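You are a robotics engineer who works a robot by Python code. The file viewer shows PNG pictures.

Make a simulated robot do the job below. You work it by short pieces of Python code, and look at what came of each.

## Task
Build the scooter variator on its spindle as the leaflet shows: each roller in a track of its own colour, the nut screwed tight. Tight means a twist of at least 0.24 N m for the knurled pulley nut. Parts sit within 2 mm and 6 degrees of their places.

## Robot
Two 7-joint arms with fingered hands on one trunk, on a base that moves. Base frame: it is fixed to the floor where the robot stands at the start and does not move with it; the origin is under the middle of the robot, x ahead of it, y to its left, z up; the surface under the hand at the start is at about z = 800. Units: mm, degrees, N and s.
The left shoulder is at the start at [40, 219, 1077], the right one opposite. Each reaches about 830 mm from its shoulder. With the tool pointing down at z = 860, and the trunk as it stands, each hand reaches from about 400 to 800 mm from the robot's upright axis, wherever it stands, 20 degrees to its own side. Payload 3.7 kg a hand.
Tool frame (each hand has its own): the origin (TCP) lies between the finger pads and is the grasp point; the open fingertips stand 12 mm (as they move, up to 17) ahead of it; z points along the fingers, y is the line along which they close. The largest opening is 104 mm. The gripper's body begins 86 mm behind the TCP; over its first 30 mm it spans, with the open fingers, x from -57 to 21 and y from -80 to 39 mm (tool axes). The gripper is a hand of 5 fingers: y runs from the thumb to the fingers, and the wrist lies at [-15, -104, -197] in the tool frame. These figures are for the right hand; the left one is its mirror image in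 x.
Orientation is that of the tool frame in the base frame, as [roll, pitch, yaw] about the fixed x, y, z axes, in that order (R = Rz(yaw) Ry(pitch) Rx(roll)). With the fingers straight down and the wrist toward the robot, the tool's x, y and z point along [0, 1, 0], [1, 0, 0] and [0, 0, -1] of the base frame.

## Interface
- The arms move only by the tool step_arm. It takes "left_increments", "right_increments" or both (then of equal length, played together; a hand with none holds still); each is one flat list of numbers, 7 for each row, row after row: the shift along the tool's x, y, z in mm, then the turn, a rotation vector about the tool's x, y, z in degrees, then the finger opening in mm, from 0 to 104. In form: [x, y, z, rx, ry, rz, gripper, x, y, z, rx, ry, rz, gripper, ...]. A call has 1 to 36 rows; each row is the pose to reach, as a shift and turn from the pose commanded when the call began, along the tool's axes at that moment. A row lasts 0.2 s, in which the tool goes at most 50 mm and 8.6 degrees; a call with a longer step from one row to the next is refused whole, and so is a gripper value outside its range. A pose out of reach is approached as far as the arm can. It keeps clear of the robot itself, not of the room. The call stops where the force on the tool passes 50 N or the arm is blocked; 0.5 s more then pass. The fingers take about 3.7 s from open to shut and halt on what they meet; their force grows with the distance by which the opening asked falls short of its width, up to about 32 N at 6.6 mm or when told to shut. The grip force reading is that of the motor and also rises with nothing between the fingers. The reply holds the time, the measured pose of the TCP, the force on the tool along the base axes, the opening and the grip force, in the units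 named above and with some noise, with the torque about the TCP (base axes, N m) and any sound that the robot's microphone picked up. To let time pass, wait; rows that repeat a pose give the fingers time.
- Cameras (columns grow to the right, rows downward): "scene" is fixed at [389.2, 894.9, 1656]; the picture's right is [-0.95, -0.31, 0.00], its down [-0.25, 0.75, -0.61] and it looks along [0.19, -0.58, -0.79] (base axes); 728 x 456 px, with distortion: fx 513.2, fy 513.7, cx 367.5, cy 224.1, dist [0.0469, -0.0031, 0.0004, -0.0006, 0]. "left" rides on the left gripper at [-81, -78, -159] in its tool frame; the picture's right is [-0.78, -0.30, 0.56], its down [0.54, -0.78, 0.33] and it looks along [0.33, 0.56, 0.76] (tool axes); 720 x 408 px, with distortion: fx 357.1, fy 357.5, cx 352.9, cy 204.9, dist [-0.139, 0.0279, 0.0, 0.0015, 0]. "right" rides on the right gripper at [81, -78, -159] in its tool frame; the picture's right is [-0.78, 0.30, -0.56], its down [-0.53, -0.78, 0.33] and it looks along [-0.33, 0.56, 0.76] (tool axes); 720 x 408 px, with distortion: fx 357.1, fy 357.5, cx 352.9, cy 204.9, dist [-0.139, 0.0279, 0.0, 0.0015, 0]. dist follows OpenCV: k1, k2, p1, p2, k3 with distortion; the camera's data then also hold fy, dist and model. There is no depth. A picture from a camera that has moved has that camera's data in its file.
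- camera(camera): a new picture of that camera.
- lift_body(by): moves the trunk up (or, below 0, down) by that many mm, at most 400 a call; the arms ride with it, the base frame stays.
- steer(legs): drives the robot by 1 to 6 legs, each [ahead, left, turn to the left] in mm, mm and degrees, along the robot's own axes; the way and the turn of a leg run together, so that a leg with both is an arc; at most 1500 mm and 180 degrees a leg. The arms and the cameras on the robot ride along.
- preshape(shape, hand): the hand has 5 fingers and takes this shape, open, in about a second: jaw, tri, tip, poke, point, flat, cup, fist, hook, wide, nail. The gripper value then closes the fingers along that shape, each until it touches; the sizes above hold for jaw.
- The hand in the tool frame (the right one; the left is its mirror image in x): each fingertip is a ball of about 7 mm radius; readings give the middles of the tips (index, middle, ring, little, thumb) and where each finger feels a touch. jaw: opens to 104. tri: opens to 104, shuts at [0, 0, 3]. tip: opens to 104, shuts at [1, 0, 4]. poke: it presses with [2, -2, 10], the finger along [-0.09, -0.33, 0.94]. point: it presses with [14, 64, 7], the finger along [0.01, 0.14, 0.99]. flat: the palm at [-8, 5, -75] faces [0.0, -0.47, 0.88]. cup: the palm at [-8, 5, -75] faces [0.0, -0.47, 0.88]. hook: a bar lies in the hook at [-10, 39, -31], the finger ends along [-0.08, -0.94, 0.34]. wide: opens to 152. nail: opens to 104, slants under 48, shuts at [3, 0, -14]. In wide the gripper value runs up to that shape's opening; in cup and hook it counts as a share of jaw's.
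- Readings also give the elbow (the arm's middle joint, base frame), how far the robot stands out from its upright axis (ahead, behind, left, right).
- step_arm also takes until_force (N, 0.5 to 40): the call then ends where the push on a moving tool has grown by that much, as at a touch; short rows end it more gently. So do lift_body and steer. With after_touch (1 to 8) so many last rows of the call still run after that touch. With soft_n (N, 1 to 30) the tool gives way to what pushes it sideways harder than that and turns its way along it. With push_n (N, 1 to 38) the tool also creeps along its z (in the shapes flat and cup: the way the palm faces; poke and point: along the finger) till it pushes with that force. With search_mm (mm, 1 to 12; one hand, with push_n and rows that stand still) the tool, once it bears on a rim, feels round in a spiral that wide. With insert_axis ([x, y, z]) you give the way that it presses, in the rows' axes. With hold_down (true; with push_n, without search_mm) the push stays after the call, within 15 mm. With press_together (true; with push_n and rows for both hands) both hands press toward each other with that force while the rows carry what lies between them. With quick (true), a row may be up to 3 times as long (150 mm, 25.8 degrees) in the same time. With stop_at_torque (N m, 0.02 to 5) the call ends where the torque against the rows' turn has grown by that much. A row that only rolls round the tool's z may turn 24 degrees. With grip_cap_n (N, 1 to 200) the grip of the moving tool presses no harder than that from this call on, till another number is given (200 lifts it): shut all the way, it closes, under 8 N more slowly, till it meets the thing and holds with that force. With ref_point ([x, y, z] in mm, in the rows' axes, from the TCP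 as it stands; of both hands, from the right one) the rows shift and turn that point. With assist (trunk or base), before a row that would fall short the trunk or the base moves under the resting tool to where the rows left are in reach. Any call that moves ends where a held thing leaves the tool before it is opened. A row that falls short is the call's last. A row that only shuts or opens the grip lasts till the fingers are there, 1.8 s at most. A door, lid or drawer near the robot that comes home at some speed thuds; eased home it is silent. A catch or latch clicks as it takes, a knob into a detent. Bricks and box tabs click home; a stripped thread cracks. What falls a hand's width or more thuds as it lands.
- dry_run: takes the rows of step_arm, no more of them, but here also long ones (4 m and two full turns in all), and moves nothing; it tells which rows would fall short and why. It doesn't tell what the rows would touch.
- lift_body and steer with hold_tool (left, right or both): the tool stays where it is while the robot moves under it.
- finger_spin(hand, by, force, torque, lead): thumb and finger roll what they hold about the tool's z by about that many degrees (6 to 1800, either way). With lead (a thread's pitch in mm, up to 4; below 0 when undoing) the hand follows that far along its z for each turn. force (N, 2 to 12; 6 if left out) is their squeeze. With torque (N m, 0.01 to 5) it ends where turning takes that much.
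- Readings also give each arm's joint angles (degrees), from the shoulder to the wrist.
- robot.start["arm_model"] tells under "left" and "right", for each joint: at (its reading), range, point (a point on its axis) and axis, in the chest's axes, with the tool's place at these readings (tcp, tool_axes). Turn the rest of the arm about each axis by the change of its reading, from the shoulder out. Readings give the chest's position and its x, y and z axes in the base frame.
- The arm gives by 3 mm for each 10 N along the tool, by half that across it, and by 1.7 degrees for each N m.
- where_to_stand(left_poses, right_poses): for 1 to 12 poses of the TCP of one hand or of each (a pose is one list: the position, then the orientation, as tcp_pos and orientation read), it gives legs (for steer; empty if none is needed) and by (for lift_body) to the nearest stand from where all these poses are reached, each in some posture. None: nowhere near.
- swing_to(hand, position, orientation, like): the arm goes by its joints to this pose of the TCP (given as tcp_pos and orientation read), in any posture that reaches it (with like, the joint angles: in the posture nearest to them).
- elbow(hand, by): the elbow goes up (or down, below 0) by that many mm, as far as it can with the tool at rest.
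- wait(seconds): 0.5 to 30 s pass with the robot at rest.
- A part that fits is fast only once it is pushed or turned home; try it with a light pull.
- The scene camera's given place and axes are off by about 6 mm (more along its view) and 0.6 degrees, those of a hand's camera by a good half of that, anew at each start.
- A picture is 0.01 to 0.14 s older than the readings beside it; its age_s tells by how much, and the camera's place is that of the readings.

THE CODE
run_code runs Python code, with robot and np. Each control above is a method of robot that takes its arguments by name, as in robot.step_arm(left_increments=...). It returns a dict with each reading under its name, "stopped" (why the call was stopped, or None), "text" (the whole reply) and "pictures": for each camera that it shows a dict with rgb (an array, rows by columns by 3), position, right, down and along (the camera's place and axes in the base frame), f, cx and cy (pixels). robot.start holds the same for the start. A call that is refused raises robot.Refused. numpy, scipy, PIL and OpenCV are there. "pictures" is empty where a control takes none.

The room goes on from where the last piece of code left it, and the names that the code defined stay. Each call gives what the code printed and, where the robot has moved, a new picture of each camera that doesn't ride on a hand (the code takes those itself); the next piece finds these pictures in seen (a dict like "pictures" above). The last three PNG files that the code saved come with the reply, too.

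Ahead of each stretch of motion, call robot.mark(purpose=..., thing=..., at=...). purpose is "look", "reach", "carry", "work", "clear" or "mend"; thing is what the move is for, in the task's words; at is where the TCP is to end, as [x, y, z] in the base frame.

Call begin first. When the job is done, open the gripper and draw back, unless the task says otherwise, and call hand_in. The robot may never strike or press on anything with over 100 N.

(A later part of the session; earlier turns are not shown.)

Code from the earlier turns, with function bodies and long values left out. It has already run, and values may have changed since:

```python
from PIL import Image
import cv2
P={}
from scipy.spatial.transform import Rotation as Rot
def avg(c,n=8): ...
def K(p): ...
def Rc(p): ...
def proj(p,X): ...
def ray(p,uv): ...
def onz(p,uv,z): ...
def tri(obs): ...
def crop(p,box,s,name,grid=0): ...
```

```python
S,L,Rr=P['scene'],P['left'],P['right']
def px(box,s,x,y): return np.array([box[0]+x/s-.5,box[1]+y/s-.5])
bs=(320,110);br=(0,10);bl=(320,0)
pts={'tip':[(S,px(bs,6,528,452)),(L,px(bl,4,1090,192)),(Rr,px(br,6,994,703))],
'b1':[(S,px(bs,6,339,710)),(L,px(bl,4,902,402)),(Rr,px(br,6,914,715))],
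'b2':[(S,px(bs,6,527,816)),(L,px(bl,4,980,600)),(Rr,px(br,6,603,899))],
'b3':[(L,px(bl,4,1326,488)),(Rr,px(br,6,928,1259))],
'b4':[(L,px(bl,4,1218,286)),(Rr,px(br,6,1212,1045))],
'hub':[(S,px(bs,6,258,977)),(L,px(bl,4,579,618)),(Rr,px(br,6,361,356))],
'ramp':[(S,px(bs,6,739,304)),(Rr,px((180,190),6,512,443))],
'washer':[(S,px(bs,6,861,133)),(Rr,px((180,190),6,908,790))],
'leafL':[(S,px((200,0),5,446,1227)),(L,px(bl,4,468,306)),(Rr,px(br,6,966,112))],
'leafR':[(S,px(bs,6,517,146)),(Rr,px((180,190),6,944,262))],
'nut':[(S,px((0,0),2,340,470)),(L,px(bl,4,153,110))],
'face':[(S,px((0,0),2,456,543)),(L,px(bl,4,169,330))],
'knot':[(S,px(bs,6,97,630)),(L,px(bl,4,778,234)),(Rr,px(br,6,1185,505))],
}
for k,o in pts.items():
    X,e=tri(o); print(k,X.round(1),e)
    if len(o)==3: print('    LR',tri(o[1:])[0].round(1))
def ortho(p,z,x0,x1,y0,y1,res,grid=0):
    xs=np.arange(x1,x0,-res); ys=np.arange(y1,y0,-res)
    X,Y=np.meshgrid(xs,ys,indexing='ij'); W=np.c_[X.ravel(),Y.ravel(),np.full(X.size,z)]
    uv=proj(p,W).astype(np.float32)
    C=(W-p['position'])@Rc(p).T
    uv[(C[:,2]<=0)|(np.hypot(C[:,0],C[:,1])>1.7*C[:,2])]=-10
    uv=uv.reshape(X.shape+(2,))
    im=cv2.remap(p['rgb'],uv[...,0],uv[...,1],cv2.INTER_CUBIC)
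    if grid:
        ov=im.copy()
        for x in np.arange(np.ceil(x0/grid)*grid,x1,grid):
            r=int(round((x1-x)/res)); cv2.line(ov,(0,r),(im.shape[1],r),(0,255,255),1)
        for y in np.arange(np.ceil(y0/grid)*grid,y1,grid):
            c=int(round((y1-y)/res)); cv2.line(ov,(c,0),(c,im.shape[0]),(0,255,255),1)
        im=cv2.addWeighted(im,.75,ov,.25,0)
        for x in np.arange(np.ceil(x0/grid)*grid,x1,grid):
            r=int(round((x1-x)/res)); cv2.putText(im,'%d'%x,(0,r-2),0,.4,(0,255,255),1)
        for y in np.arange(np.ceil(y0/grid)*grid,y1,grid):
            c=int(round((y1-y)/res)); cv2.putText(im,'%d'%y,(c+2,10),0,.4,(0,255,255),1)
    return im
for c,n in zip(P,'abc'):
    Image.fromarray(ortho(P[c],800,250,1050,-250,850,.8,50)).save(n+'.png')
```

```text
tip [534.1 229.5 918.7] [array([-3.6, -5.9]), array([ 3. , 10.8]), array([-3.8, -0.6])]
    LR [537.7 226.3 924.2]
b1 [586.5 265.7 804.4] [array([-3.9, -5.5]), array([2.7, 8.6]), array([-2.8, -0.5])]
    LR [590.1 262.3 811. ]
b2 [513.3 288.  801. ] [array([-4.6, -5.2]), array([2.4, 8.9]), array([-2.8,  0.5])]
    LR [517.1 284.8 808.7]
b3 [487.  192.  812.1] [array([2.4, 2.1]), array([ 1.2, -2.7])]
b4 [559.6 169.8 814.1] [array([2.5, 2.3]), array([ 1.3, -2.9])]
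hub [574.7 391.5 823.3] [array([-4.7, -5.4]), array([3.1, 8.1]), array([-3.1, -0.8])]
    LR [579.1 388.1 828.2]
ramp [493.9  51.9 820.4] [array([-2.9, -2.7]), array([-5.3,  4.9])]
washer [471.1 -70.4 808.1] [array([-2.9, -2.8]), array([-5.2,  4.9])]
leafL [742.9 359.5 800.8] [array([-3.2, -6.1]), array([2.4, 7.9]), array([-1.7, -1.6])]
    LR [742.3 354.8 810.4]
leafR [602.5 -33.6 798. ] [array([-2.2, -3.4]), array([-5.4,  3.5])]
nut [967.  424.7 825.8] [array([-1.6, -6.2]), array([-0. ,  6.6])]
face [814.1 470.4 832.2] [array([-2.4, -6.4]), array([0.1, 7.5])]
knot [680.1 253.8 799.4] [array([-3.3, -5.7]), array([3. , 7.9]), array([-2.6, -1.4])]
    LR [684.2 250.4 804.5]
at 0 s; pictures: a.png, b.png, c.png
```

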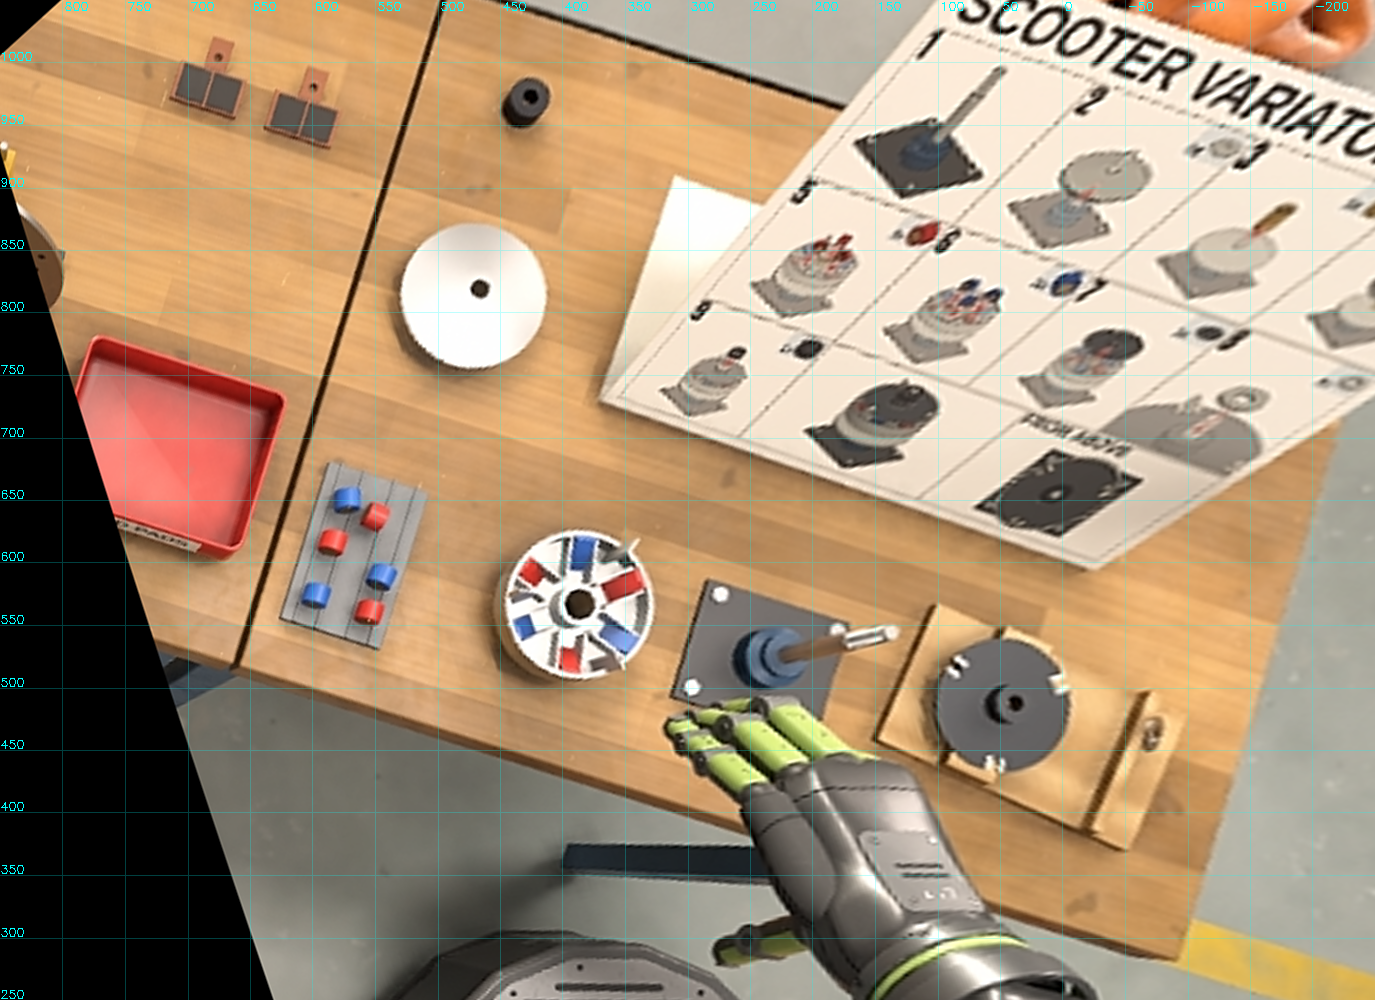

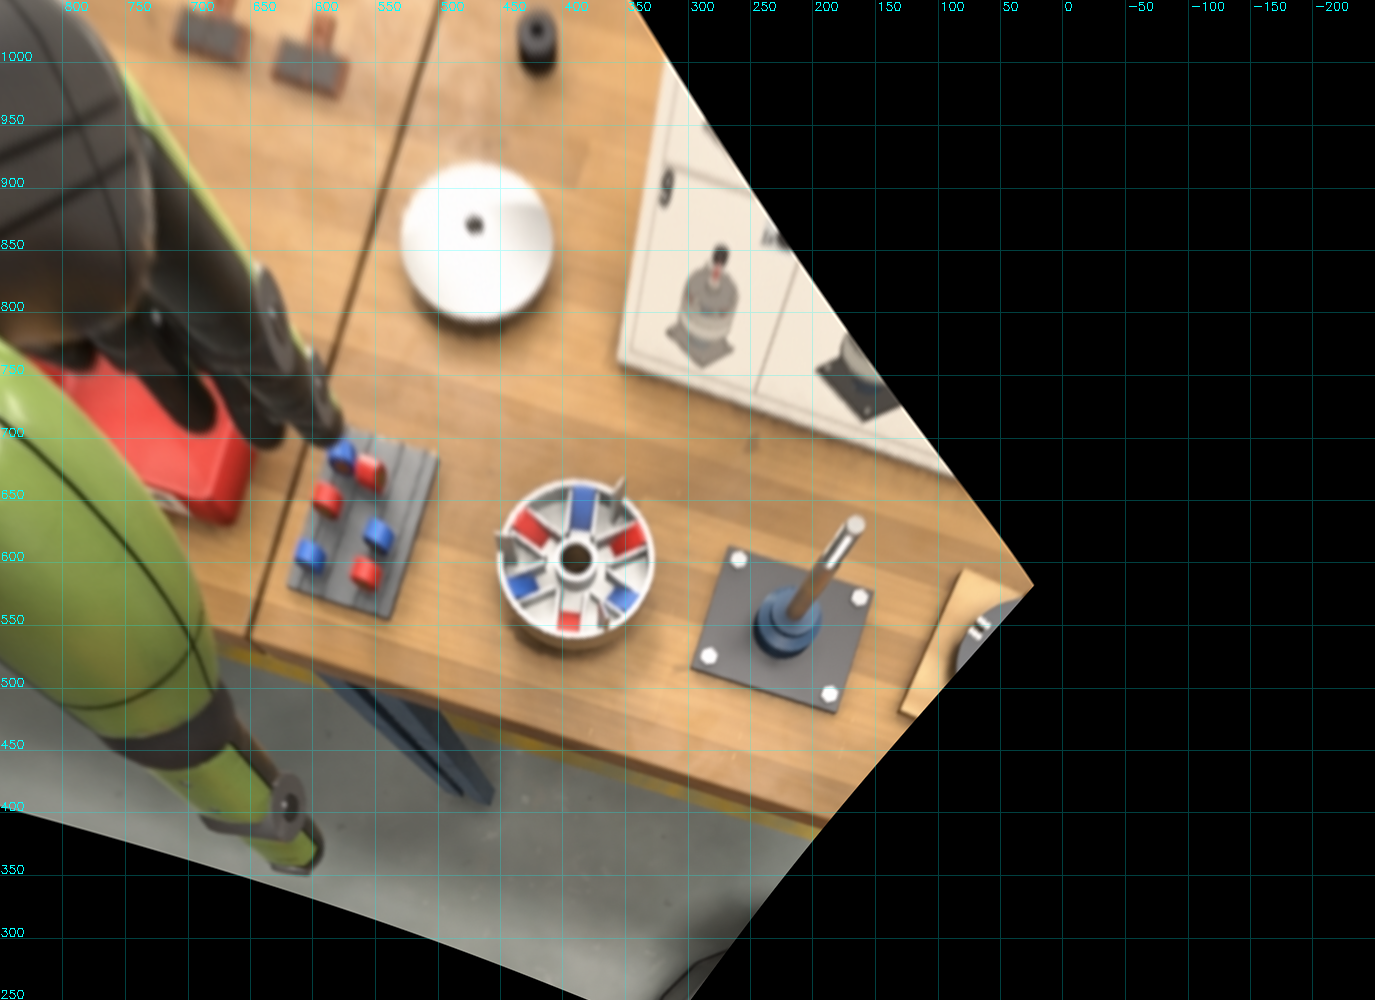

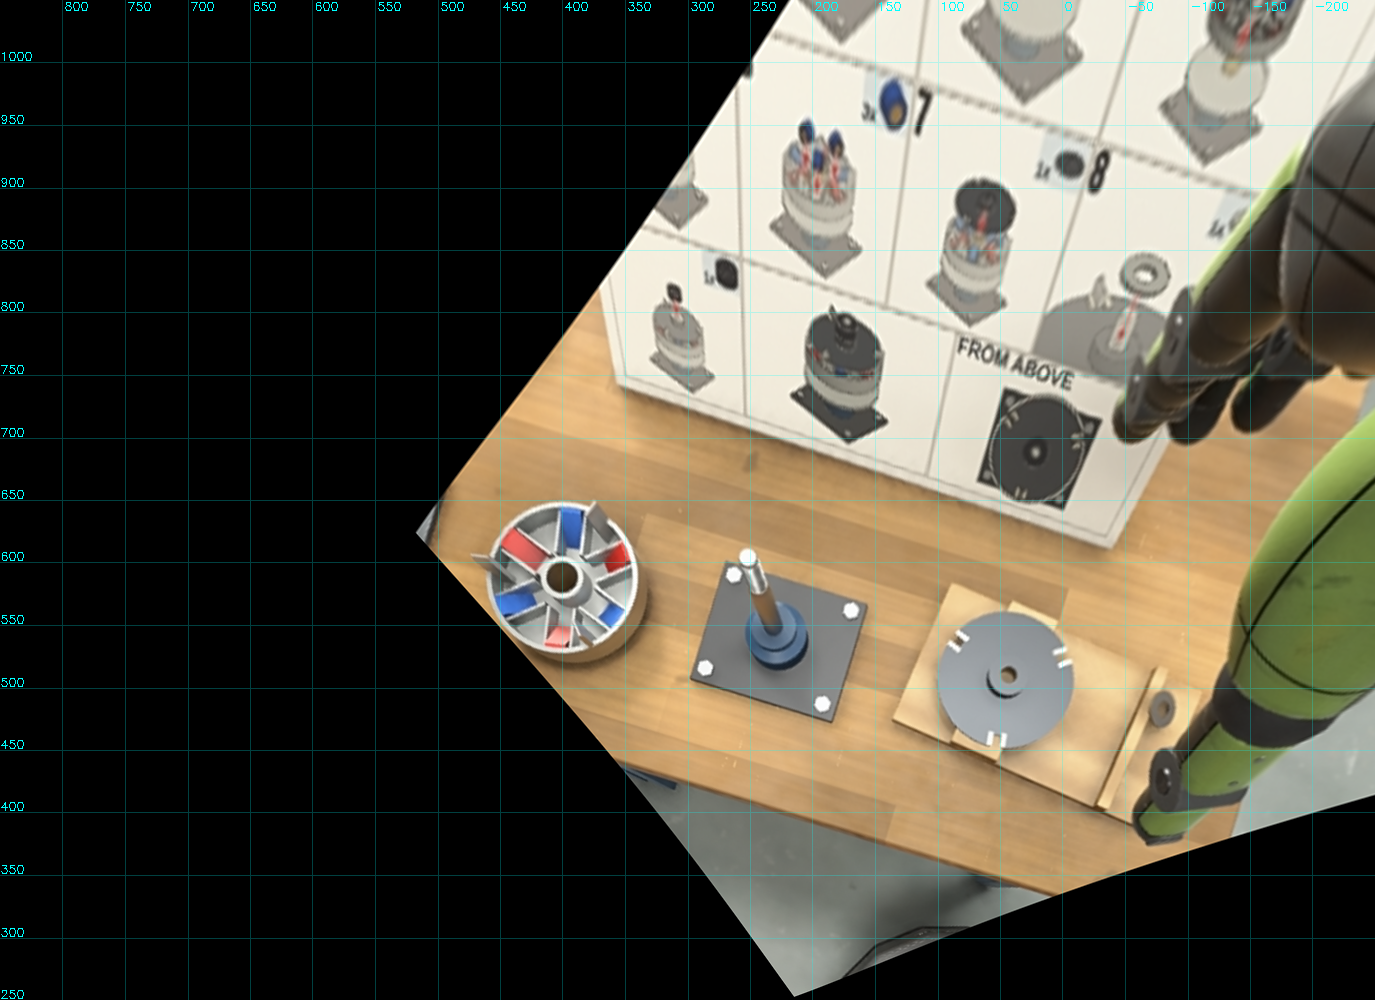

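```python
from scipy.optimize import least_squares
for i in range(3):
    r=robot.camera(camera='left'); p=r['pictures']['left']; print(p['position'],p['along'],r.get('left_tcp_pos'),r.get('left_orientation'))
print(r['text'])
CAL={c:np.zeros(6) for c in ['scene','left','right']}
def corr(p,c):
    q=dict(p); R=Rc(p); q['position']=p['position']+c[:3]@R
    R2=(R.T@Rot.from_rotvec(np.radians(c[3:])).as_matrix()).T
    q['right'],q['down'],q['along']=R2; return q
for c in P: P[c]['cam']=c
def C(p): return corr(p,CAL[p['cam']])
def bundle(pts,zprior={},sig=.5):
    names=list(pts); X0=[tri(pts[k])[0] for k in names]; cams=list(CAL)
    def f(v):
        cal={c:v[6*i:6*i+6] for i,c in enumerate(cams)}; r=[]
        for c in cams: r+=list(cal[c]/(np.array([6,6,10,.6,.6,.6])*(1 if c=='scene' else .55)))
        cache={}
        for i,k in enumerate(names):
            X=v[18+3*i:21+3*i]
            for p,uv in pts[k]:
                if id(p) not in cache: cache[id(p)]=corr(p,cal[p['cam']])
                r+=list((proj(cache[id(p)],X)[0]-uv)/sig)
            if k in zprior: r.append((X[2]-zprior[k][0])/zprior[k][1])
        return np.array(r)
    s=least_squares(f,np.r_[np.concatenate([CAL[c] for c in cams]),np.concatenate(X0)],loss='soft_l1',f_scale=2)
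    sd=np.sqrt(np.diag(np.linalg.inv(s.jac.T@s.jac)))
    for i,c in enumerate(cams): CAL[c]=s.x[6*i:6*i+6]; print(c,CAL[c].round(2),sd[6*i:6*i+6].round(2))
    out={}
    for i,k in enumerate(names):
        out[k]=s.x[18+3*i:21+3*i]; print(k,out[k].round(1),sd[18+3*i:21+3*i].round(1),[float(np.linalg.norm(proj(C(p),out[k])[0]-uv).round(1)) for p,uv in pts[k]])
    return out
W=bundle(pts,{'knot':(800,3)})
Sc=C(S)
print('leg foot',onz(Sc,[(464,306)],0))
print('edge',onz(Sc,[(339,418),(539,143),(113,251)],800))
print('leaf top R',tri([(Sc,px((200,0),5,773,60)),(C(Rr),px((150,0),4,1407,442))]))
print('leaf foot',onz(Sc,[px((200,0),5,122,1013)],802))
```

```text
[ 314.8  383.2 1247.1] [ 0.5553  0.335  -0.7612] None None
[ 314.8  383.2 1247.1] [ 0.5553  0.335  -0.7612] None None
[ 314.8  383.2 1247.1] [ 0.5553  0.335  -0.7612] None None
taken
scene [-3.31 -3.26  2.68  0.64 -0.48  0.04] [5.16 5.05 7.45 0.29 0.32 0.27]
left [ 1.88  3.01  3.13 -0.33  0.1  -0.  ] [2.82 2.81 3.27 0.27 0.26 0.25]
right [ 1.53 -1.61 -4.29  0.13  0.04  0.26] [3.02 2.72 3.46 0.26 0.28 0.24]
tip [539.1 228.7 920.2] [3.7 3.  2.8] [0.1, 0.1, 0.1]
b1 [591.1 265.1 807.3] [4.1 3.3 3.2] [0.1, 0.1, 0.1]
b2 [516.7 287.7 806.8] [3.8 3.2 3.2] [0.1, 0.1, 0.1]
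b3 [487.6 194.1 807.3] [3.8 3.3 3.7] [0.1, 0.1]
b4 [561.8 171.2 807.7] [4.1 3.4 3.7] [0.0, 0.0]
hub [577.9 390.7 828.4] [4.  3.3 3. ] [0.2, 0.2, 0.2]
ramp [501.7  51.5 831. ] [4.1 3.9 4.6] [0.1, 0.1]
washer [479.5 -71.  817.9] [4.4 5.6 6.5] [0.1, 0.1]
leafL [748.1 358.9 803. ] [4.9 3.5 3.3] [0.3, 0.6, 0.4]
leafR [613.1 -38.  803.3] [5.  4.8 5.1] [0.3, 0.2]
nut [982.9 420.4 817.6] [6.7 4.1 4.2] [0.2, 0.2]
face [825.1 466.7 826.3] [5.4 3.8 3.7] [0.2, 0.2]
knot [686.5 252.7 800. ] [4.5 3.4 2.8] [0.3, 0.4, 0.3]
leg foot [364.80598711 -90.20715361   0.        ]
edge [[ 529.68971548  650.37229862  800.        ]
 [ 300.57511561 -107.45885336  800.        ]
 [1080.20387144  481.74372089  800.        ]]
leaf top R (array([ 756.56966831,  -88.76485743, 1063.13375467]), [array([0. , 0.9]), array([ 1.3, -0.3])])
leaf foot [930.24873261 297.02018119 802.        ]
at 0 s; pictures: none, as the robot has not moved
```

```python
from PIL import ImageDraw
def circ(c,r,n=72,a0=0,a1=360):
    a=np.radians(np.linspace(a0,a1,n)); return np.array(c,float)+np.c_[r*np.cos(a),r*np.sin(a),0*a]
def view(p,X,half,s,curves=(),name=None,grid=10):
    q=C(p); u=proj(q,X)[0].round().astype(int); box=(u[0]-half,u[1]-half,u[0]+half,u[1]+half)
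    im=crop(p,box,s,None,grid); d=ImageDraw.Draw(im)
    for cv in curves:
        uv=(proj(q,cv)-box[:2]+.5)*s
        for x,y in uv: d.ellipse([x-1,y-1,x+1,y+1],fill=(0,255,0))
    if name: im.save(name)
    print(name,p['cam'],'box',box[:2],'s',s)
    return im
def side(ims,name):
    W_=sum(i.width for i in ims); im=Image.new('RGB',(W_,max(i.height for i in ims))); x=0
    for i in ims: im.paste(i,(x,0)); x+=i.width
    im.save(name)
side([view(p,W['face'],40,10) for p in (S,L)],'a.png')
side([view(p,W['nut'],20,16) for p in (S,L)],'b.png')
side([view(p,[610,565,810],50,8) for p in (S,L)],'c.png')
```

```text
None scene box (np.int64(187), np.int64(231)) s 10
None left box (np.int64(322), np.int64(42)) s 10
None scene box (np.int64(150), np.int64(215)) s 16
None left box (np.int64(338), np.int64(7)) s 16
None scene box (np.int64(263), np.int64(303)) s 8
None left box (np.int64(311), np.int64(159)) s 8
at 0 s; pictures: a.png, b.png, c.png
```

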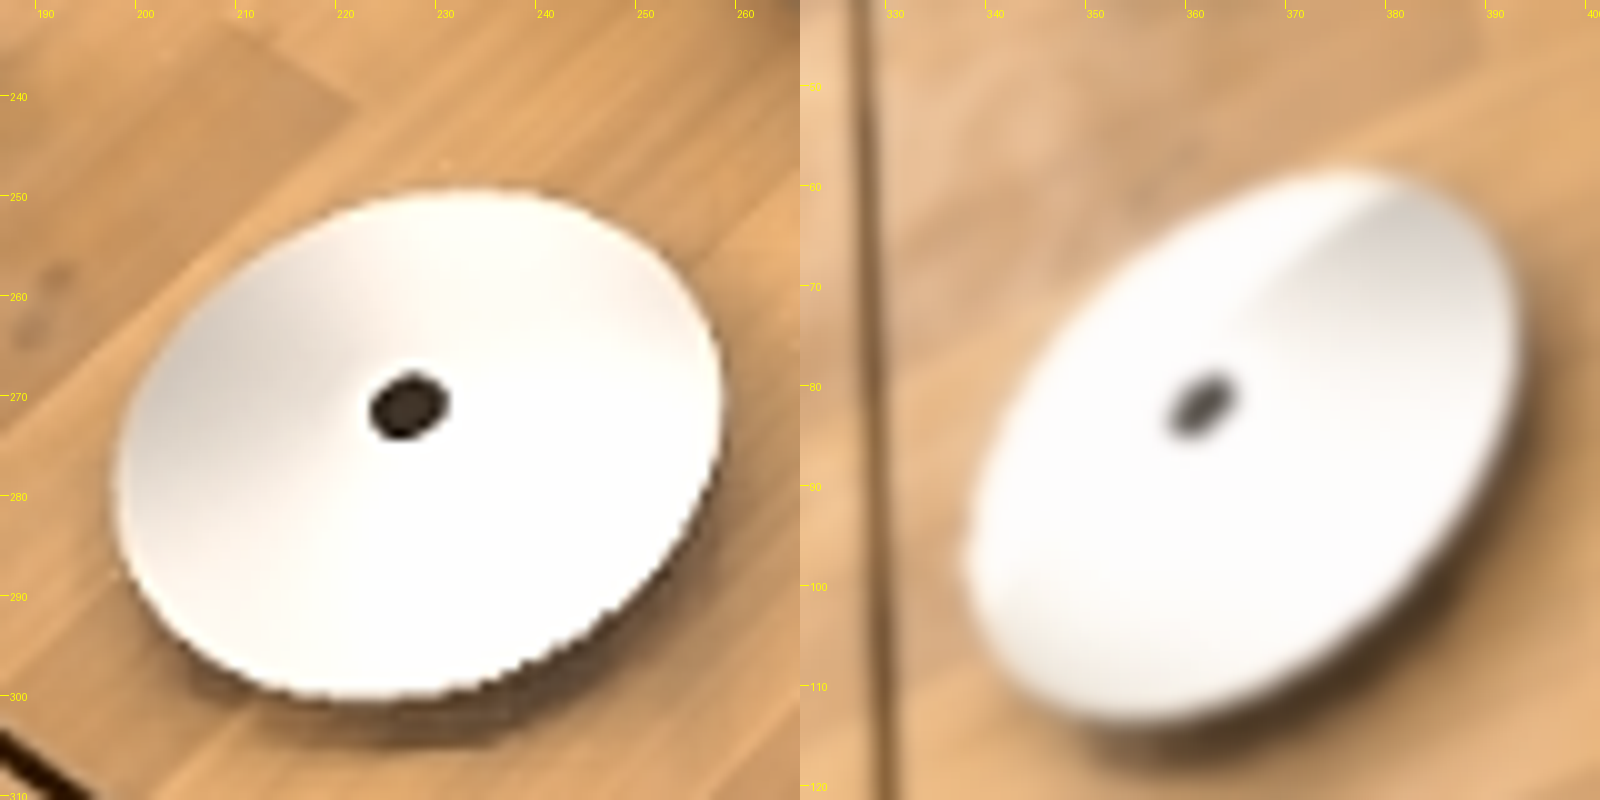

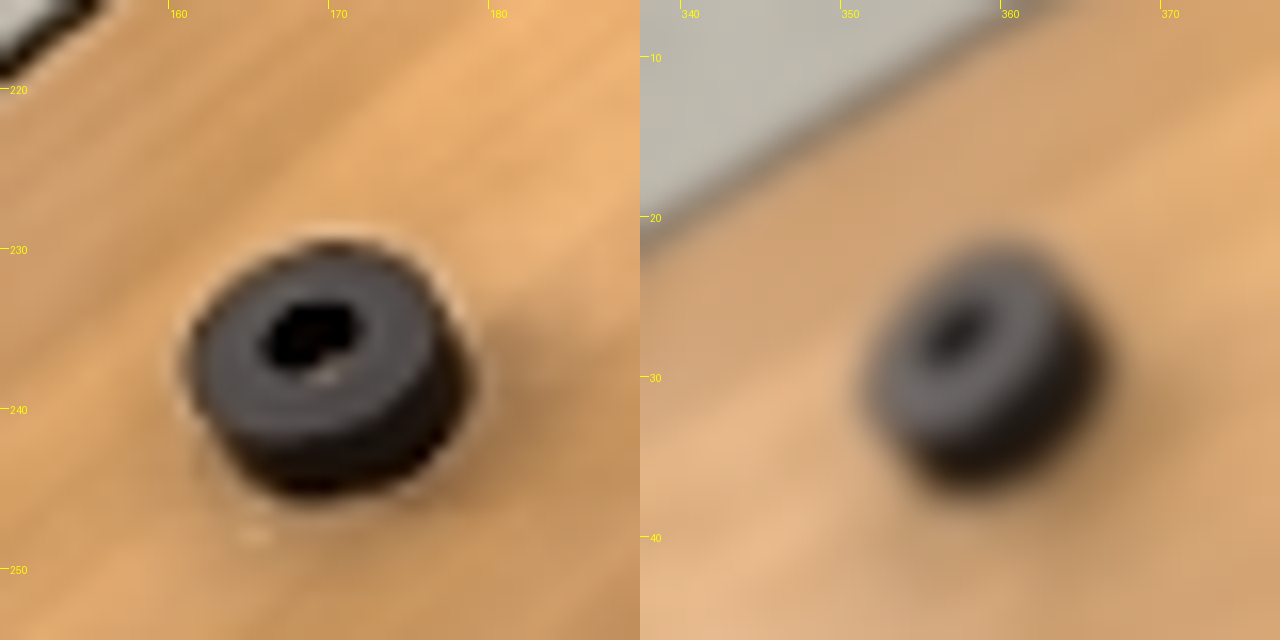

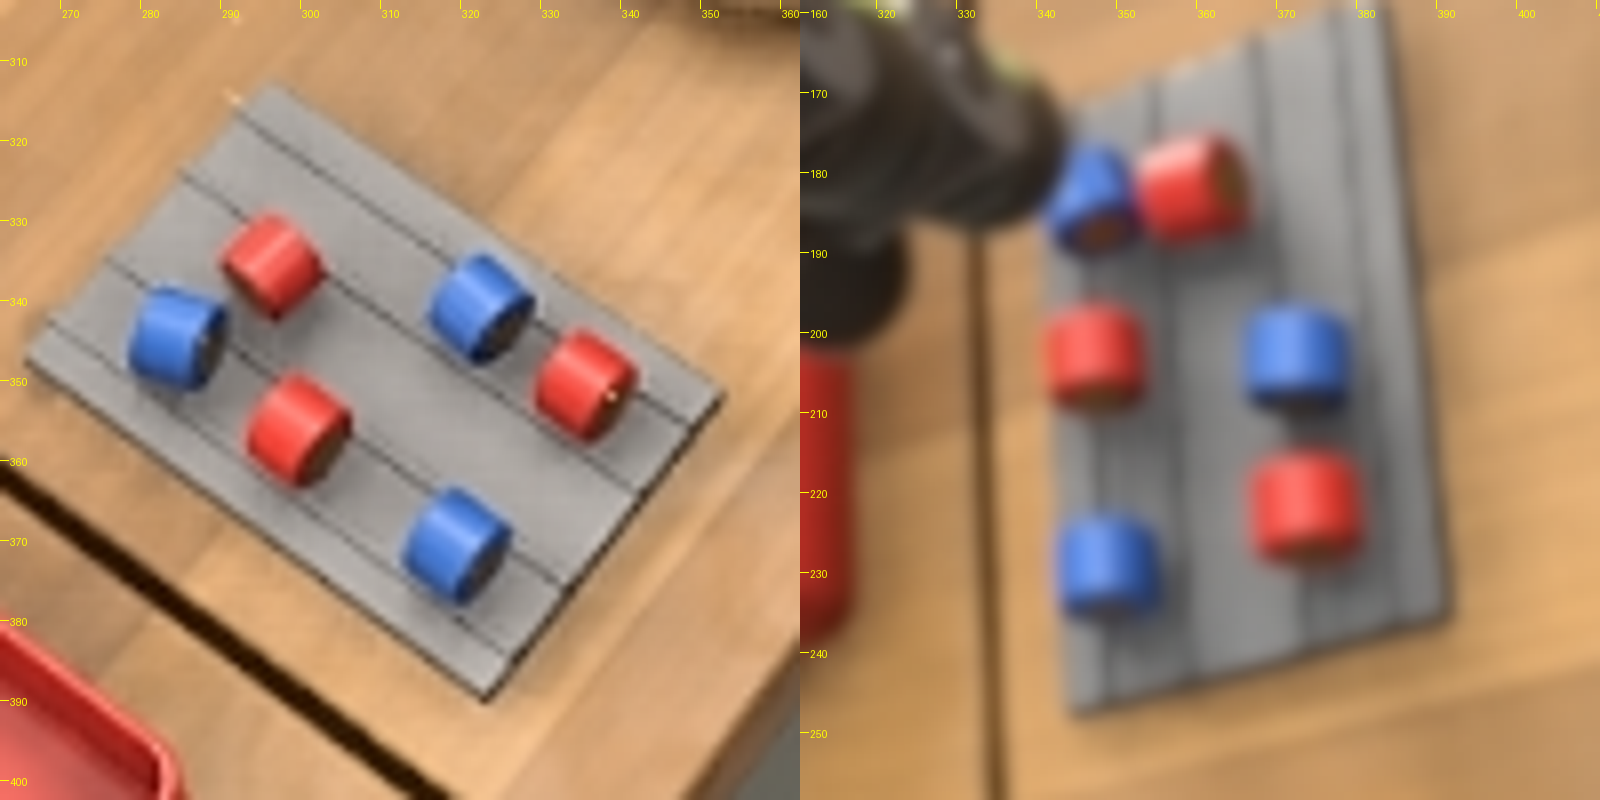

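```python
from scipy.ndimage import map_coordinates, gaussian_filter1d
def edges(p,c,r,w=3,n=72,a0=0,a1=360,ch=None,sign=0,thr=4):
    q=C(p); A=proj(q,circ(c,r,n,a0,a1)); B=proj(q,circ(c,r,n,a0+.5,a1+.5)); O=proj(q,circ(c,r+.5,n,a0,a1))
    T=B-A; N=np.c_[T[:,1],-T[:,0]]; N/=np.linalg.norm(N,axis=1)[:,None]; N*=np.sign(((O-A)*N).sum(1))[:,None]
    t=np.arange(-w-1,w+1.01,.1); out=[]; im=p['rgb'].astype(float)
    for a,nn in zip(A,N):
        if not(2<a[0]<im.shape[1]-3 and 2<a[1]<im.shape[0]-3): continue
        xy=a+t[:,None]*nn
        pr=np.stack([map_coordinates(im[...,k],[xy[:,1],xy[:,0]],order=1) for k in range(3)],1)
        g=gaussian_filter1d(pr,6,axis=0,order=1)*10
        if sign: g=sign*(g@np.array(ch if ch is not None else [1/3]*3))
        else: g=np.linalg.norm(g,axis=1)/1.73
        i=10+np.argmax(g[10:-10])
        if 10<i<len(t)-11 and g[i]>thr: out.append(xy[i])
    return np.array(out).reshape(-1,2)
def fitc(ps,c,r,fix=(),w=3,it=3,verbose=True,**kw):
    v=np.r_[c,r].astype(float); free=[i for i in range(4) if 'xyzr'[i] not in fix]
    for k in range(it):
        E=[(C(p),edges(p,v[:3],v[3],w if k==0 else min(w,2),**kw)) for p in ps]
        def f(u):
            vv=v.copy(); vv[free]=u
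            return np.concatenate([np.linalg.norm(np.atleast_2d(onz(q,e,vv[2]))[:,:2]-vv[:2],axis=1)-vv[3] for q,e in E if len(e)])
        s=least_squares(f,v[free],loss='cauchy',f_scale=.4); v[free]=s.x
    if verbose: print(v.round(2),'n',[len(e) for q,e in E],'mad',np.median(abs(s.fun)).round(2))
    return v
print('face rim'); fr=fitc([S,L],[825,467,815],57,ch=[0,0,1],sign=-1)
print('face hole'); fh=fitc([S,L],W['face'],7,sign=1,w=2)
print('pulley rim'); pr=fitc([S,L,Rr],[578,390.7,828],58,ch=[0,0,1],sign=-1)
print('pulley hole'); ph=fitc([S,L,Rr],W['hub'],11.5,sign=1)
print('ramp rim'); rr=fitc([S,Rr],[501.7,51.5,823],52,ch=[1,0,-1],sign=1)
print('ramp hole'); rh=fitc([S,Rr],W['ramp'],6.5,sign=1,ch=[0,0,1],w=2)
SP=W['tip'].copy()
cs=[circ([*SP[:2],z],r,40) for z,r in [(920,5.5),(893,7),(829,17),(818,25),(804,25)]]
side([view(p,[*SP[:2],860],50,6,cs) for p in (S,L,Rr)],'a.png')
cs=[circ([*pr[:2],z],pr[3],60) for z in (pr[2],pr[2]-16)]
side([view(p,pr[:3],56,5,cs) for p in (S,L,Rr)],'b.png')
for name,poses in {'face':[[825,467,815,180,0,90],[539,229,835,180,0,90],[539,229,960,180,0,90]],'nut':[[983,420,810,180,0,90]],'nut73':[[983,420,810,180,0,73]]}.items():
    print(name,robot.where_to_stand(left_poses=poses)['text'])
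```

```text
face rim
[825.22 467.06 815.09  57.73] n [72, 72] mad 0.32
face hole
[825.39 467.04 824.97   7.07] n [72, 72] mad 0.27
pulley rim
[577.51 390.73 828.31  57.97] n [70, 69, 66] mad 0.29
pulley hole
[577.76 390.55 828.15  11.77] n [72, 72, 72] mad 0.27
ramp rim
[501.43  51.55 820.87  52.82] n [71, 71] mad 0.24
ramp hole
[501.53  51.49 830.84   6.03] n [72, 72] mad 0.22
None scene box (np.int64(356), np.int64(155)) s 6
None left box (np.int64(544), np.int64(34)) s 6
None right box (np.int64(108), np.int64(104)) s 6
None scene box (np.int64(307), np.int64(216)) s 5
None left box (np.int64(408), np.int64(98)) s 5
None right box (np.int64(3), np.int64(13)) s 5
face legs: [[225.0, 225.0, 0.0]]
by: 0.0
nut legs: [[375.0, 225.0, 0.0]]
by: 0.0
nut73 legs: [[375.0, 225.0, 0.0]]
by: 0.0
at 0 s; pictures: scene, a.png, b.png
```

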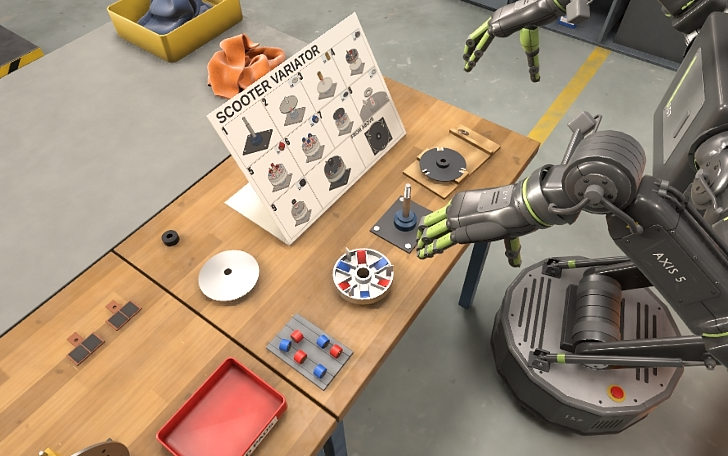

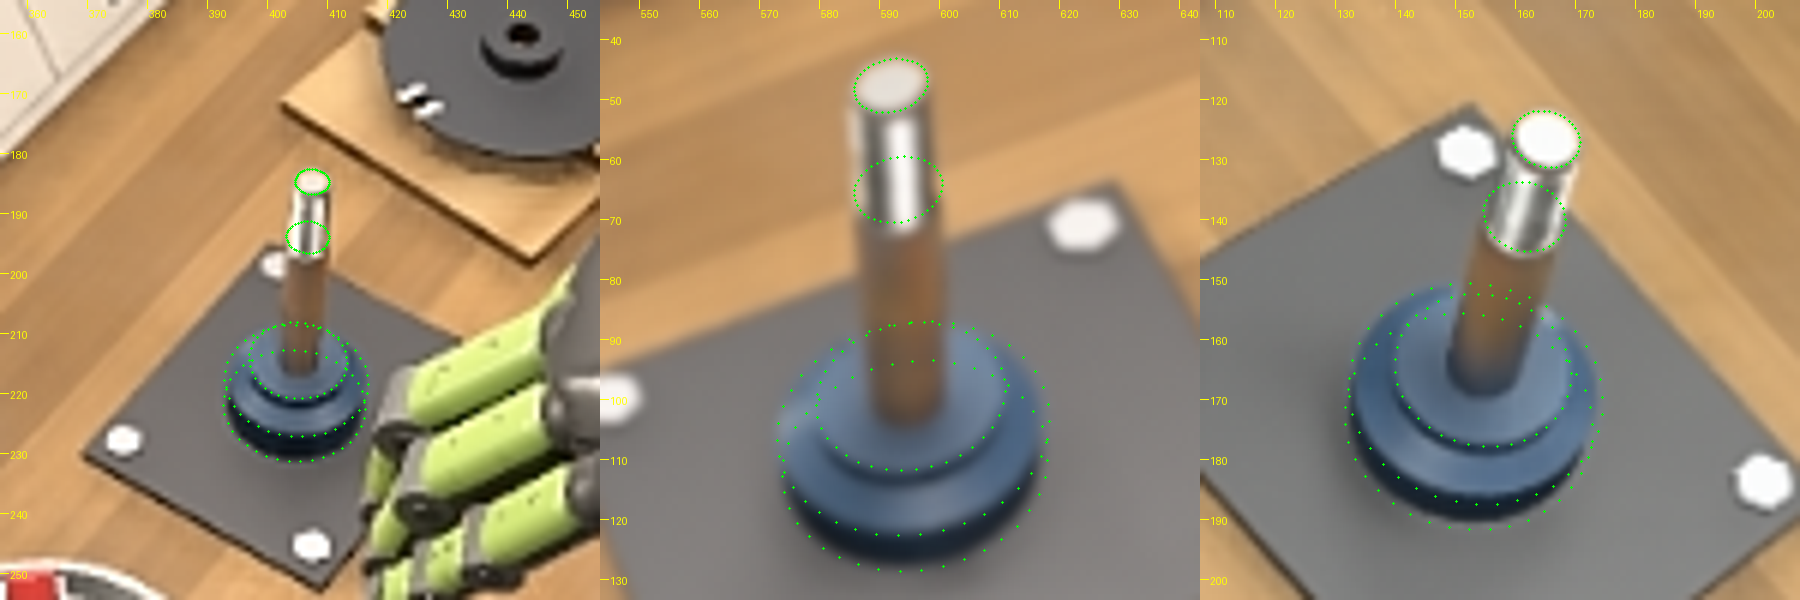

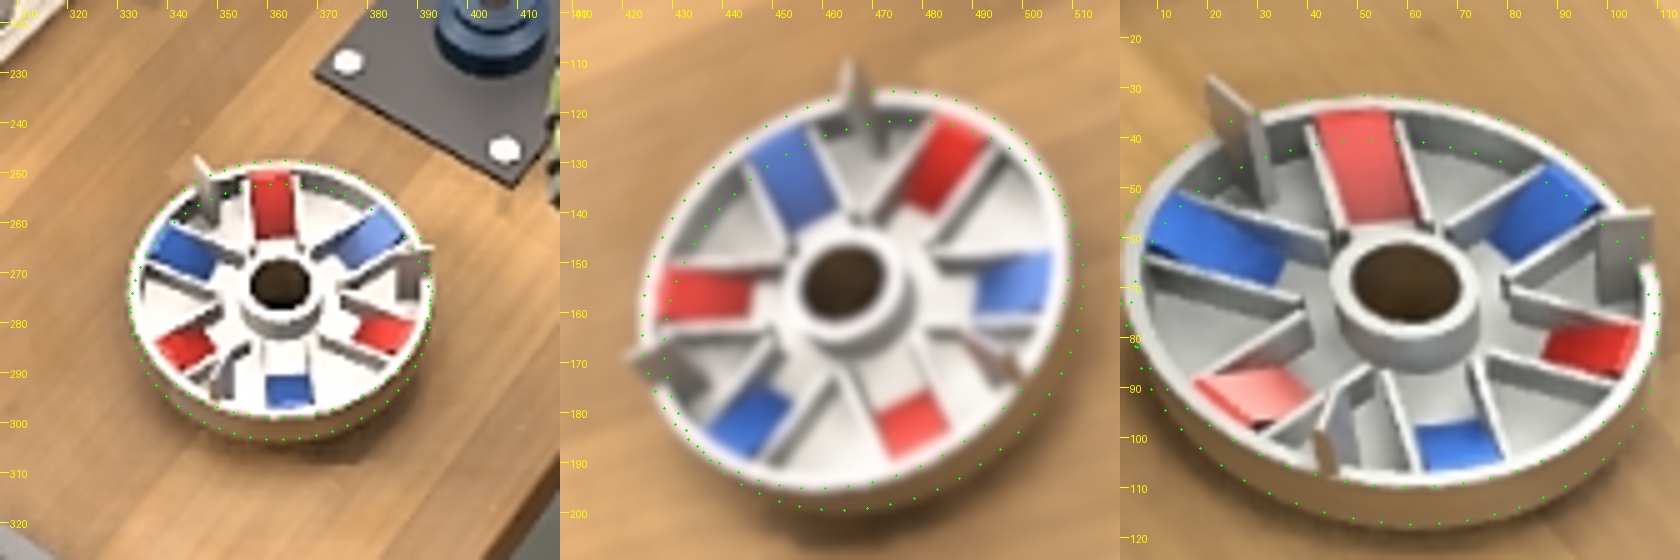

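```python
from scipy.spatial.transform import Slerp
from scipy.interpolate import PchipInterpolator
ST=dict(robot.start)
def RO(o): return Rot.from_euler('xyz',o,degrees=True)
def down(yaw,lean=0,roll=0): # lean>0: fingertips point forward (toward tool +y), wrist lower
    return RO([180,0,yaw])*Rot.from_euler('x',-lean,degrees=True)*Rot.from_euler('y',roll,degrees=True)
def pose(h): return np.array(ST[h+'_tcp_pos'],float),RO(ST[h+'_orientation'])
GR={'left':104.,'right':104.}
def upd(r,h=None,show=True):
    ST.update({k:v for k,v in r.items() if k not in('pictures',)})
    if show:
        for hh in ([h] if h else ['left','right']):
            print(hh,'pos',ST[hh+'_tcp_pos'],'ori',ST[hh+'_orientation'],'F',ST[hh+'_ft_force'],'T',ST[hh+'_ft_torque'],'w',ST[hh+'_width'],'g',ST[hh+'_grasp_force'])
        ex={k:v for k,v in r.items() if k not in robot.start and k!='pictures'}
        print('  t',r.get('clock'),'stopped',r.get('stopped'),ex)
    return r
def path(h,wps,v=40,w=7,n=None,ease=True):
    # wps: list of (pos,Rot or None,grip or None); smooth path through them
    p,R=pose(h); Ps=[p];Rs=[R];Gs=[GR[h]]
    for a,b,g in wps:
        Ps.append(Ps[-1] if a is None else np.array(a,float)); Rs.append(Rs[-1] if b is None else b); Gs.append(Gs[-1] if g is None else g)
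    d=[max(np.linalg.norm(Ps[i+1]-Ps[i])/v,np.degrees((Rs[i].inv()*Rs[i+1]).magnitude())/w,.3) for i in range(len(wps))]
    T=np.r_[0,np.cumsum(d)]; fp=PchipInterpolator(T,np.array(Ps)); fr=Slerp(T,Rot.concatenate(Rs))
    N=n or max(1,int(np.ceil(T[-1]+(1.5 if ease else 0))))
    while True:
        sp=np.minimum(1,np.minimum(np.arange(1,N+1),np.arange(N,0,-1))/2.4) if ease else np.ones(N)
        ts=np.minimum(np.cumsum(sp)/sp.sum()*T[-1],T[-1]); PP=fp(ts); RR=fr(ts)
        if n or np.linalg.norm(np.diff(np.vstack([p,PP]),axis=0),axis=1).max()<49: break
        N+=1
    return np.c_[R.inv().apply(PP-p),(R.inv()*RR).as_rotvec(degrees=True),np.interp(ts,T,Gs)]
def fl(rows): return [round(float(x),3) for x in np.array(rows).ravel()]
def run(h,rows,**kw):
    rows=np.array(rows,float); r=robot.step_arm(**{h+'_increments':fl(rows)},**kw); GR[h]=float(rows[-1,6]); return upd(r,h)
def go(h,wps,v=40,w=7,n=None,ease=True,**kw): return run(h,path(h,wps,v,w,n,ease),**kw)
def dry(h,wps,**k):
    rows=path(h,wps,**k); print(len(rows),'rows:',robot.dry_run(**{h+'_increments':fl(rows)})['text'])
def mark(p,t,at): robot.mark(purpose=p,thing=t,at=[float(x) for x in at])
def snap(c,n=4):
    p=avg(c,n); p['cam']=c
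    if c!='scene': p['tcp']=pose(c)
    return p
def big(p,name,s=2): Image.fromarray(p['rgb']).resize((p['rgb'].shape[1]*s,p['rgb'].shape[0]*s),Image.BICUBIC).save(name)
AM=robot.start['arm_model']
def fk(h,q):
    m=AM[h]; R=np.eye(3); t=np.zeros(3); J=[]
    for i in range(7):
        a=np.array(m['axis'][i]); a=a/np.linalg.norm(a); pt=np.array(m['point'][i]); J.append(R@pt+t)
        Ri=Rot.from_rotvec(a*np.radians(q[i]-m['at'][i])).as_matrix()
        t=R@(pt-Ri@pt)+t; R=R@Ri
    return R@np.array(m['tcp'])+t,R@np.array(m['tool_axes']).T,np.array(J)
def ik(h,p,R,base=(0,0,0),dz=0,q0=None):
    B=Rot.from_euler('z',base[2],degrees=True); o=np.array([base[0],base[1],1076+dz]); pc=B.inv().apply(np.array(p)-o); Rcs=B.inv()*R
    rg=np.array(AM[h]['range']); mid=rg.mean(1); hw=(rg[:,1]-rg[:,0])/2
    if q0 is None: q0=np.array([40,60,40,90,90,-80,15.]) if h=='left' else np.array([40,60,-40,90,-90,80,-15.])
    def f(q):
        a,b,J=fk(h,q); return np.r_[a-pc,3*(Rot.from_matrix(b)*Rcs.inv()).as_rotvec(degrees=True),.7*((q-mid)/hw)**3]
    s=least_squares(f,np.clip(q0,rg[:,0]+1,rg[:,1]-1),bounds=(rg[:,0],rg[:,1]),max_nfev=60)
    return s.x.round(0),round(float(np.linalg.norm(s.fun[:6])),1),(B.apply(fk(h,s.x)[2][3])+o).round(0)
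print(down(90,20).as_matrix().round(2))
for base in [(170,330,-30),(190,400,-35),(200,450,-40),(150,280,-25)]:
    print(base,'dist to edge',round(318-(base[0]*.957-base[1]*.291)))
    for nm,h,p,R in [('face','left',[825,467,812],down(70)),('nut','left',[983,420,810],down(60)),('spL','left',[539,229,840],down(30)),('spLhi','left',[539,229,960],down(30)),('spL90','left',[539,229,890],down(90)),('spL-30','left',[539,229,890],down(-30)),('roller','left',[610,570,812],down(70)),('roller-20','left',[610,570,812],down(-20)),('spR','right',[539,229,900],down(100)),('ramp','right',[501,51,828],down(70)),('washer','right',[480,-71,820],down(70))]:
        print('  ',nm,*ik(h,p,R,base))
dry('right',[([540,-120,1060],down(78),None)])
```

```text
[[ 0.    0.94  0.34]
 [ 1.   -0.   -0.  ]
 [-0.    0.34 -0.94]]
(170, 330, -30) dist to edge 251
   face [ 20.  58.  -7.  99.  48. -74.  22.] 0.0 [513. 693. 926.]
   nut [ 66.  40. -35.  36.  58. -60. -17.] 0.0 [614. 548. 990.]
   spL [ 48.  44. -54. 138.  45. -88.  45.] 0.0 [578. 588. 928.]
   spLhi [103.  51. -84. 136.  76. -74.  59.] 0.0 [ 610.  597. 1127.]
   spL90 [ 116.   23. -112.  133.   75.  -93.  137.] 0.0 [ 602.  456. 1201.]
   spL-30 [ 69.  50. -62. 119.  99. -73. -26.] 0.0 [ 607.  594. 1008.]
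   roller [-35.  34.  53. 140.  54. -86.   8.] 0.0 [289. 730. 861.]
   roller-20 [-36.  62.  44. 108. 107. -95. -77.] 0.0 [396. 780. 958.]
   spR [ 137.   -3. -128.  117.   71.  -28.   95.] 0.1 [ 302.   35. 1301.]
   ramp [  92.   37. -103.  126. -134.   75.  -92.] 0.0 [ 235. -166. 1080.]
   washer [  81.   58.  -92.  121. -131.   65. -117.] 0.0 [ 124. -196. 1047.]
(190, 400, -35) dist to edge 253
   face [ 17.  55.  -4. 107.  41. -80.  31.] 0.0 [553. 727. 908.]
   nut [ 56.  42. -26.  54.  48. -66.  -3.] 0.0 [636. 604. 957.]
   spL [ 74.  41. -83. 134.  45. -81.  68.] 0.0 [ 657.  574. 1012.]
   spLhi [ 99.  41. -82. 132.  71. -81.  68.] 0.0 [ 661.  570. 1122.]
   spL90 [ 116.   15. -112.  124.   80.  -93.  141.] 0.0 [ 613.  443. 1208.]
   spL-30 [ 61.  39. -53. 117.  88. -80. -16.] 0.0 [643. 576. 966.]
   roller [-43.  39.  50. 144.  55. -81.  23.] 22.1 [344. 817. 898.]
   roller-20 [-37.  56.  46. 120. 103. -92. -65.] 0.0 [428. 828. 936.]
   spR [ 140.    1. -135.  119.   67.  -19.   90.] 0.1 [ 275.   77. 1309.]
   ramp [  87.   44.  -97.  122. -132.   69. -108.] 0.0 [ 172. -112. 1062.]
   washer [  83.   58.  -93.  111. -123.   56. -132.] 0.0 [  95. -121. 1054.]
(200, 450, -40) dist to edge 258
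   face [ 15.  60.  -8. 112.  40. -80.  42.] 0.0 [592. 761. 927.]
   nut [ 51.  46. -25.  61.  46. -67.   5.] 0.0 [656. 638. 949.]
   spL [ 75.  37. -83. 130.  44. -84.  72.] 0.0 [ 679.  558. 1012.]
   spLhi [107.  37. -91. 128.  71. -78.  75.] 0.0 [ 676.  562. 1156.]
   spL90 [ 114.   12. -111.  117.   82.  -95.  142.] 0.0 [ 621.  441. 1200.]
   spL-30 [ 64.  38. -56. 114.  85. -77. -11.] 0.0 [670. 575. 975.]
   roller [-48.  45.  49. 144.  57. -80.  33.] 42.7 [408. 867. 925.]
   roller-20 [-38.  51.  47. 127.  99. -90. -58.] 0.0 [455. 854. 921.]
   spR [ 135.    8. -134.  116.   76.  -19.   69.] 0.0 [ 248.   81. 1288.]
   ramp [  87.   44.  -97.  115. -127.   62. -119.] 0.0 [ 138.  -58. 1062.]
   washer [  87.   54.  -97.  100. -114.   49. -144.] 0.0 [  87.  -62. 1063.]
(150, 280, -25) dist to edge 256
   face [ 31.  58. -17.  89.  54. -69.  14.] 0.0 [484. 659. 941.]
   nut [ 78.  28. -11.   8.  38. -53. -38.] 10.6 [ 592.  472. 1039.]
   spL [ 52.  53. -57. 137.  52. -77.  40.] 0.0 [533. 608. 961.]
   spLhi [ 80.  53. -60. 135.  76. -84.  44.] 0.0 [ 564.  594. 1054.]
   spL90 [ 113.   31. -110.  136.   69.  -94.  129.] 0.0 [ 577.  483. 1179.]
   spL-30 [ 64.  50. -55. 116. 102. -79. -34.] 0.0 [556. 585. 992.]
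   roller [-31.  41.  51. 130.  59. -83.   2.] 0.0 [271. 704. 874.]
   roller-20 [-29.  72.  33.  96. 111. -93. -87.] 0.0 [380. 748. 991.]
   spR [ 130.   -3. -120.  113.   73.  -41.   93.] 0.0 [ 331.  -15. 1270.]
   ramp [  96.   31. -108.  127. -132.   79.  -80.] 0.0 [ 286. -188. 1101.]
   washer [  82.   56.  -94.  126. -135.   72. -106.] 0.0 [ 161. -246. 1048.]
8 rows: every row is in reach
right fingertips at the last pose, as now bent (base frame): [[596.0, -127.0, 1059.0], [594.0, -144.0, 1058.0], [590.0, -161.0, 1062.0], [585.0, -175.0, 1081.0], [481.0, -109.0, 1060.0]]
at 0 s; pictures: scene
```

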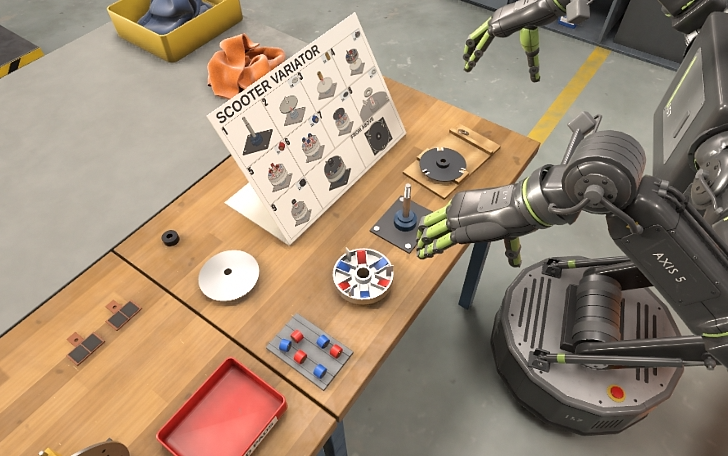

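```python
mark('look','brass sleeve',[520,-120,1060])
r=go('right',[([520,-120,1060],down(78),70)])
print(r['text'])
R1=snap('right'); big(R1,'a.png')
```

```text
right pos [517.7, -122.0, 1062.5] ori [-179.9, 0.2, 78.1] F [-0.5, -0.2, -0.3] T [0.03, -0.01, -0.01] w 71.3 g 0.0
  t 2.5 stopped None {"right joints allow a turn about the tool's z of": [100.0, -50.0]}
clock: 2.5
left_tcp_pos: [392.3, 464.0, 1088.8]
left_orientation: [-179.9, 0.2, 90.0]
left_ft_force: [-0.4, 0.2, -0.3]
left_ft_torque: [0.02, -0.01, 0.01]
left_width: 103.5
left_grasp_force: 0.0
left_shape: jaw
left_fingertips: [[-5.7, 58.3, 3.2], [10.1, 59.7, 3.7], [28.9, 60.0, 0.0], [43.1, 57.2, -19.0], [0.2, -59.4, 1.7]]
left_joint angles: [11.5, 96.8, 23.8, 102.1, 95.6, -87.0, 14.8]
left_elbow: [49.9, 531.8, 1125.1]
right_tcp_pos: [517.7, -122.0, 1062.5]
right_orientation: [-179.9, 0.2, 78.1]
right_ft_force: [-0.5, -0.2, -0.3]
right_ft_torque: [0.03, -0.01, -0.01]
right_width: 71.3
right_grasp_force: 0.0
right_shape: jaw
right_fingertips: [[6.0, 42.2, 4.3], [-11.2, 41.6, 3.8], [-27.0, 43.1, 0.5], [-42.6, 45.3, -13.4], [0.0, -42.6, 2.7]]
right_joint angles: [114.3, 33.0, -87.2, 98.9, -103.5, 94.5, -104.6]
right_elbow: [289.9, -374.2, 1191.9]
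right joints allow a turn about the tool's z of: [100.0, -50.0]
trunk travel left (down, up): [-314.0, 157.0]
robot x, y, heading: [-0.2, 1.7, 0.1]
stands out: [587.0, 392.0, 597.0, 437.0]
chest position: [0.0, 1.6, 1077.0]
chest axes: [[1.0, 0.0, -0.001], [0.0, 1.0, -0.0014], [0.001, 0.0014, 1.0]]
at 2 s; pictures: scene, a.png
```

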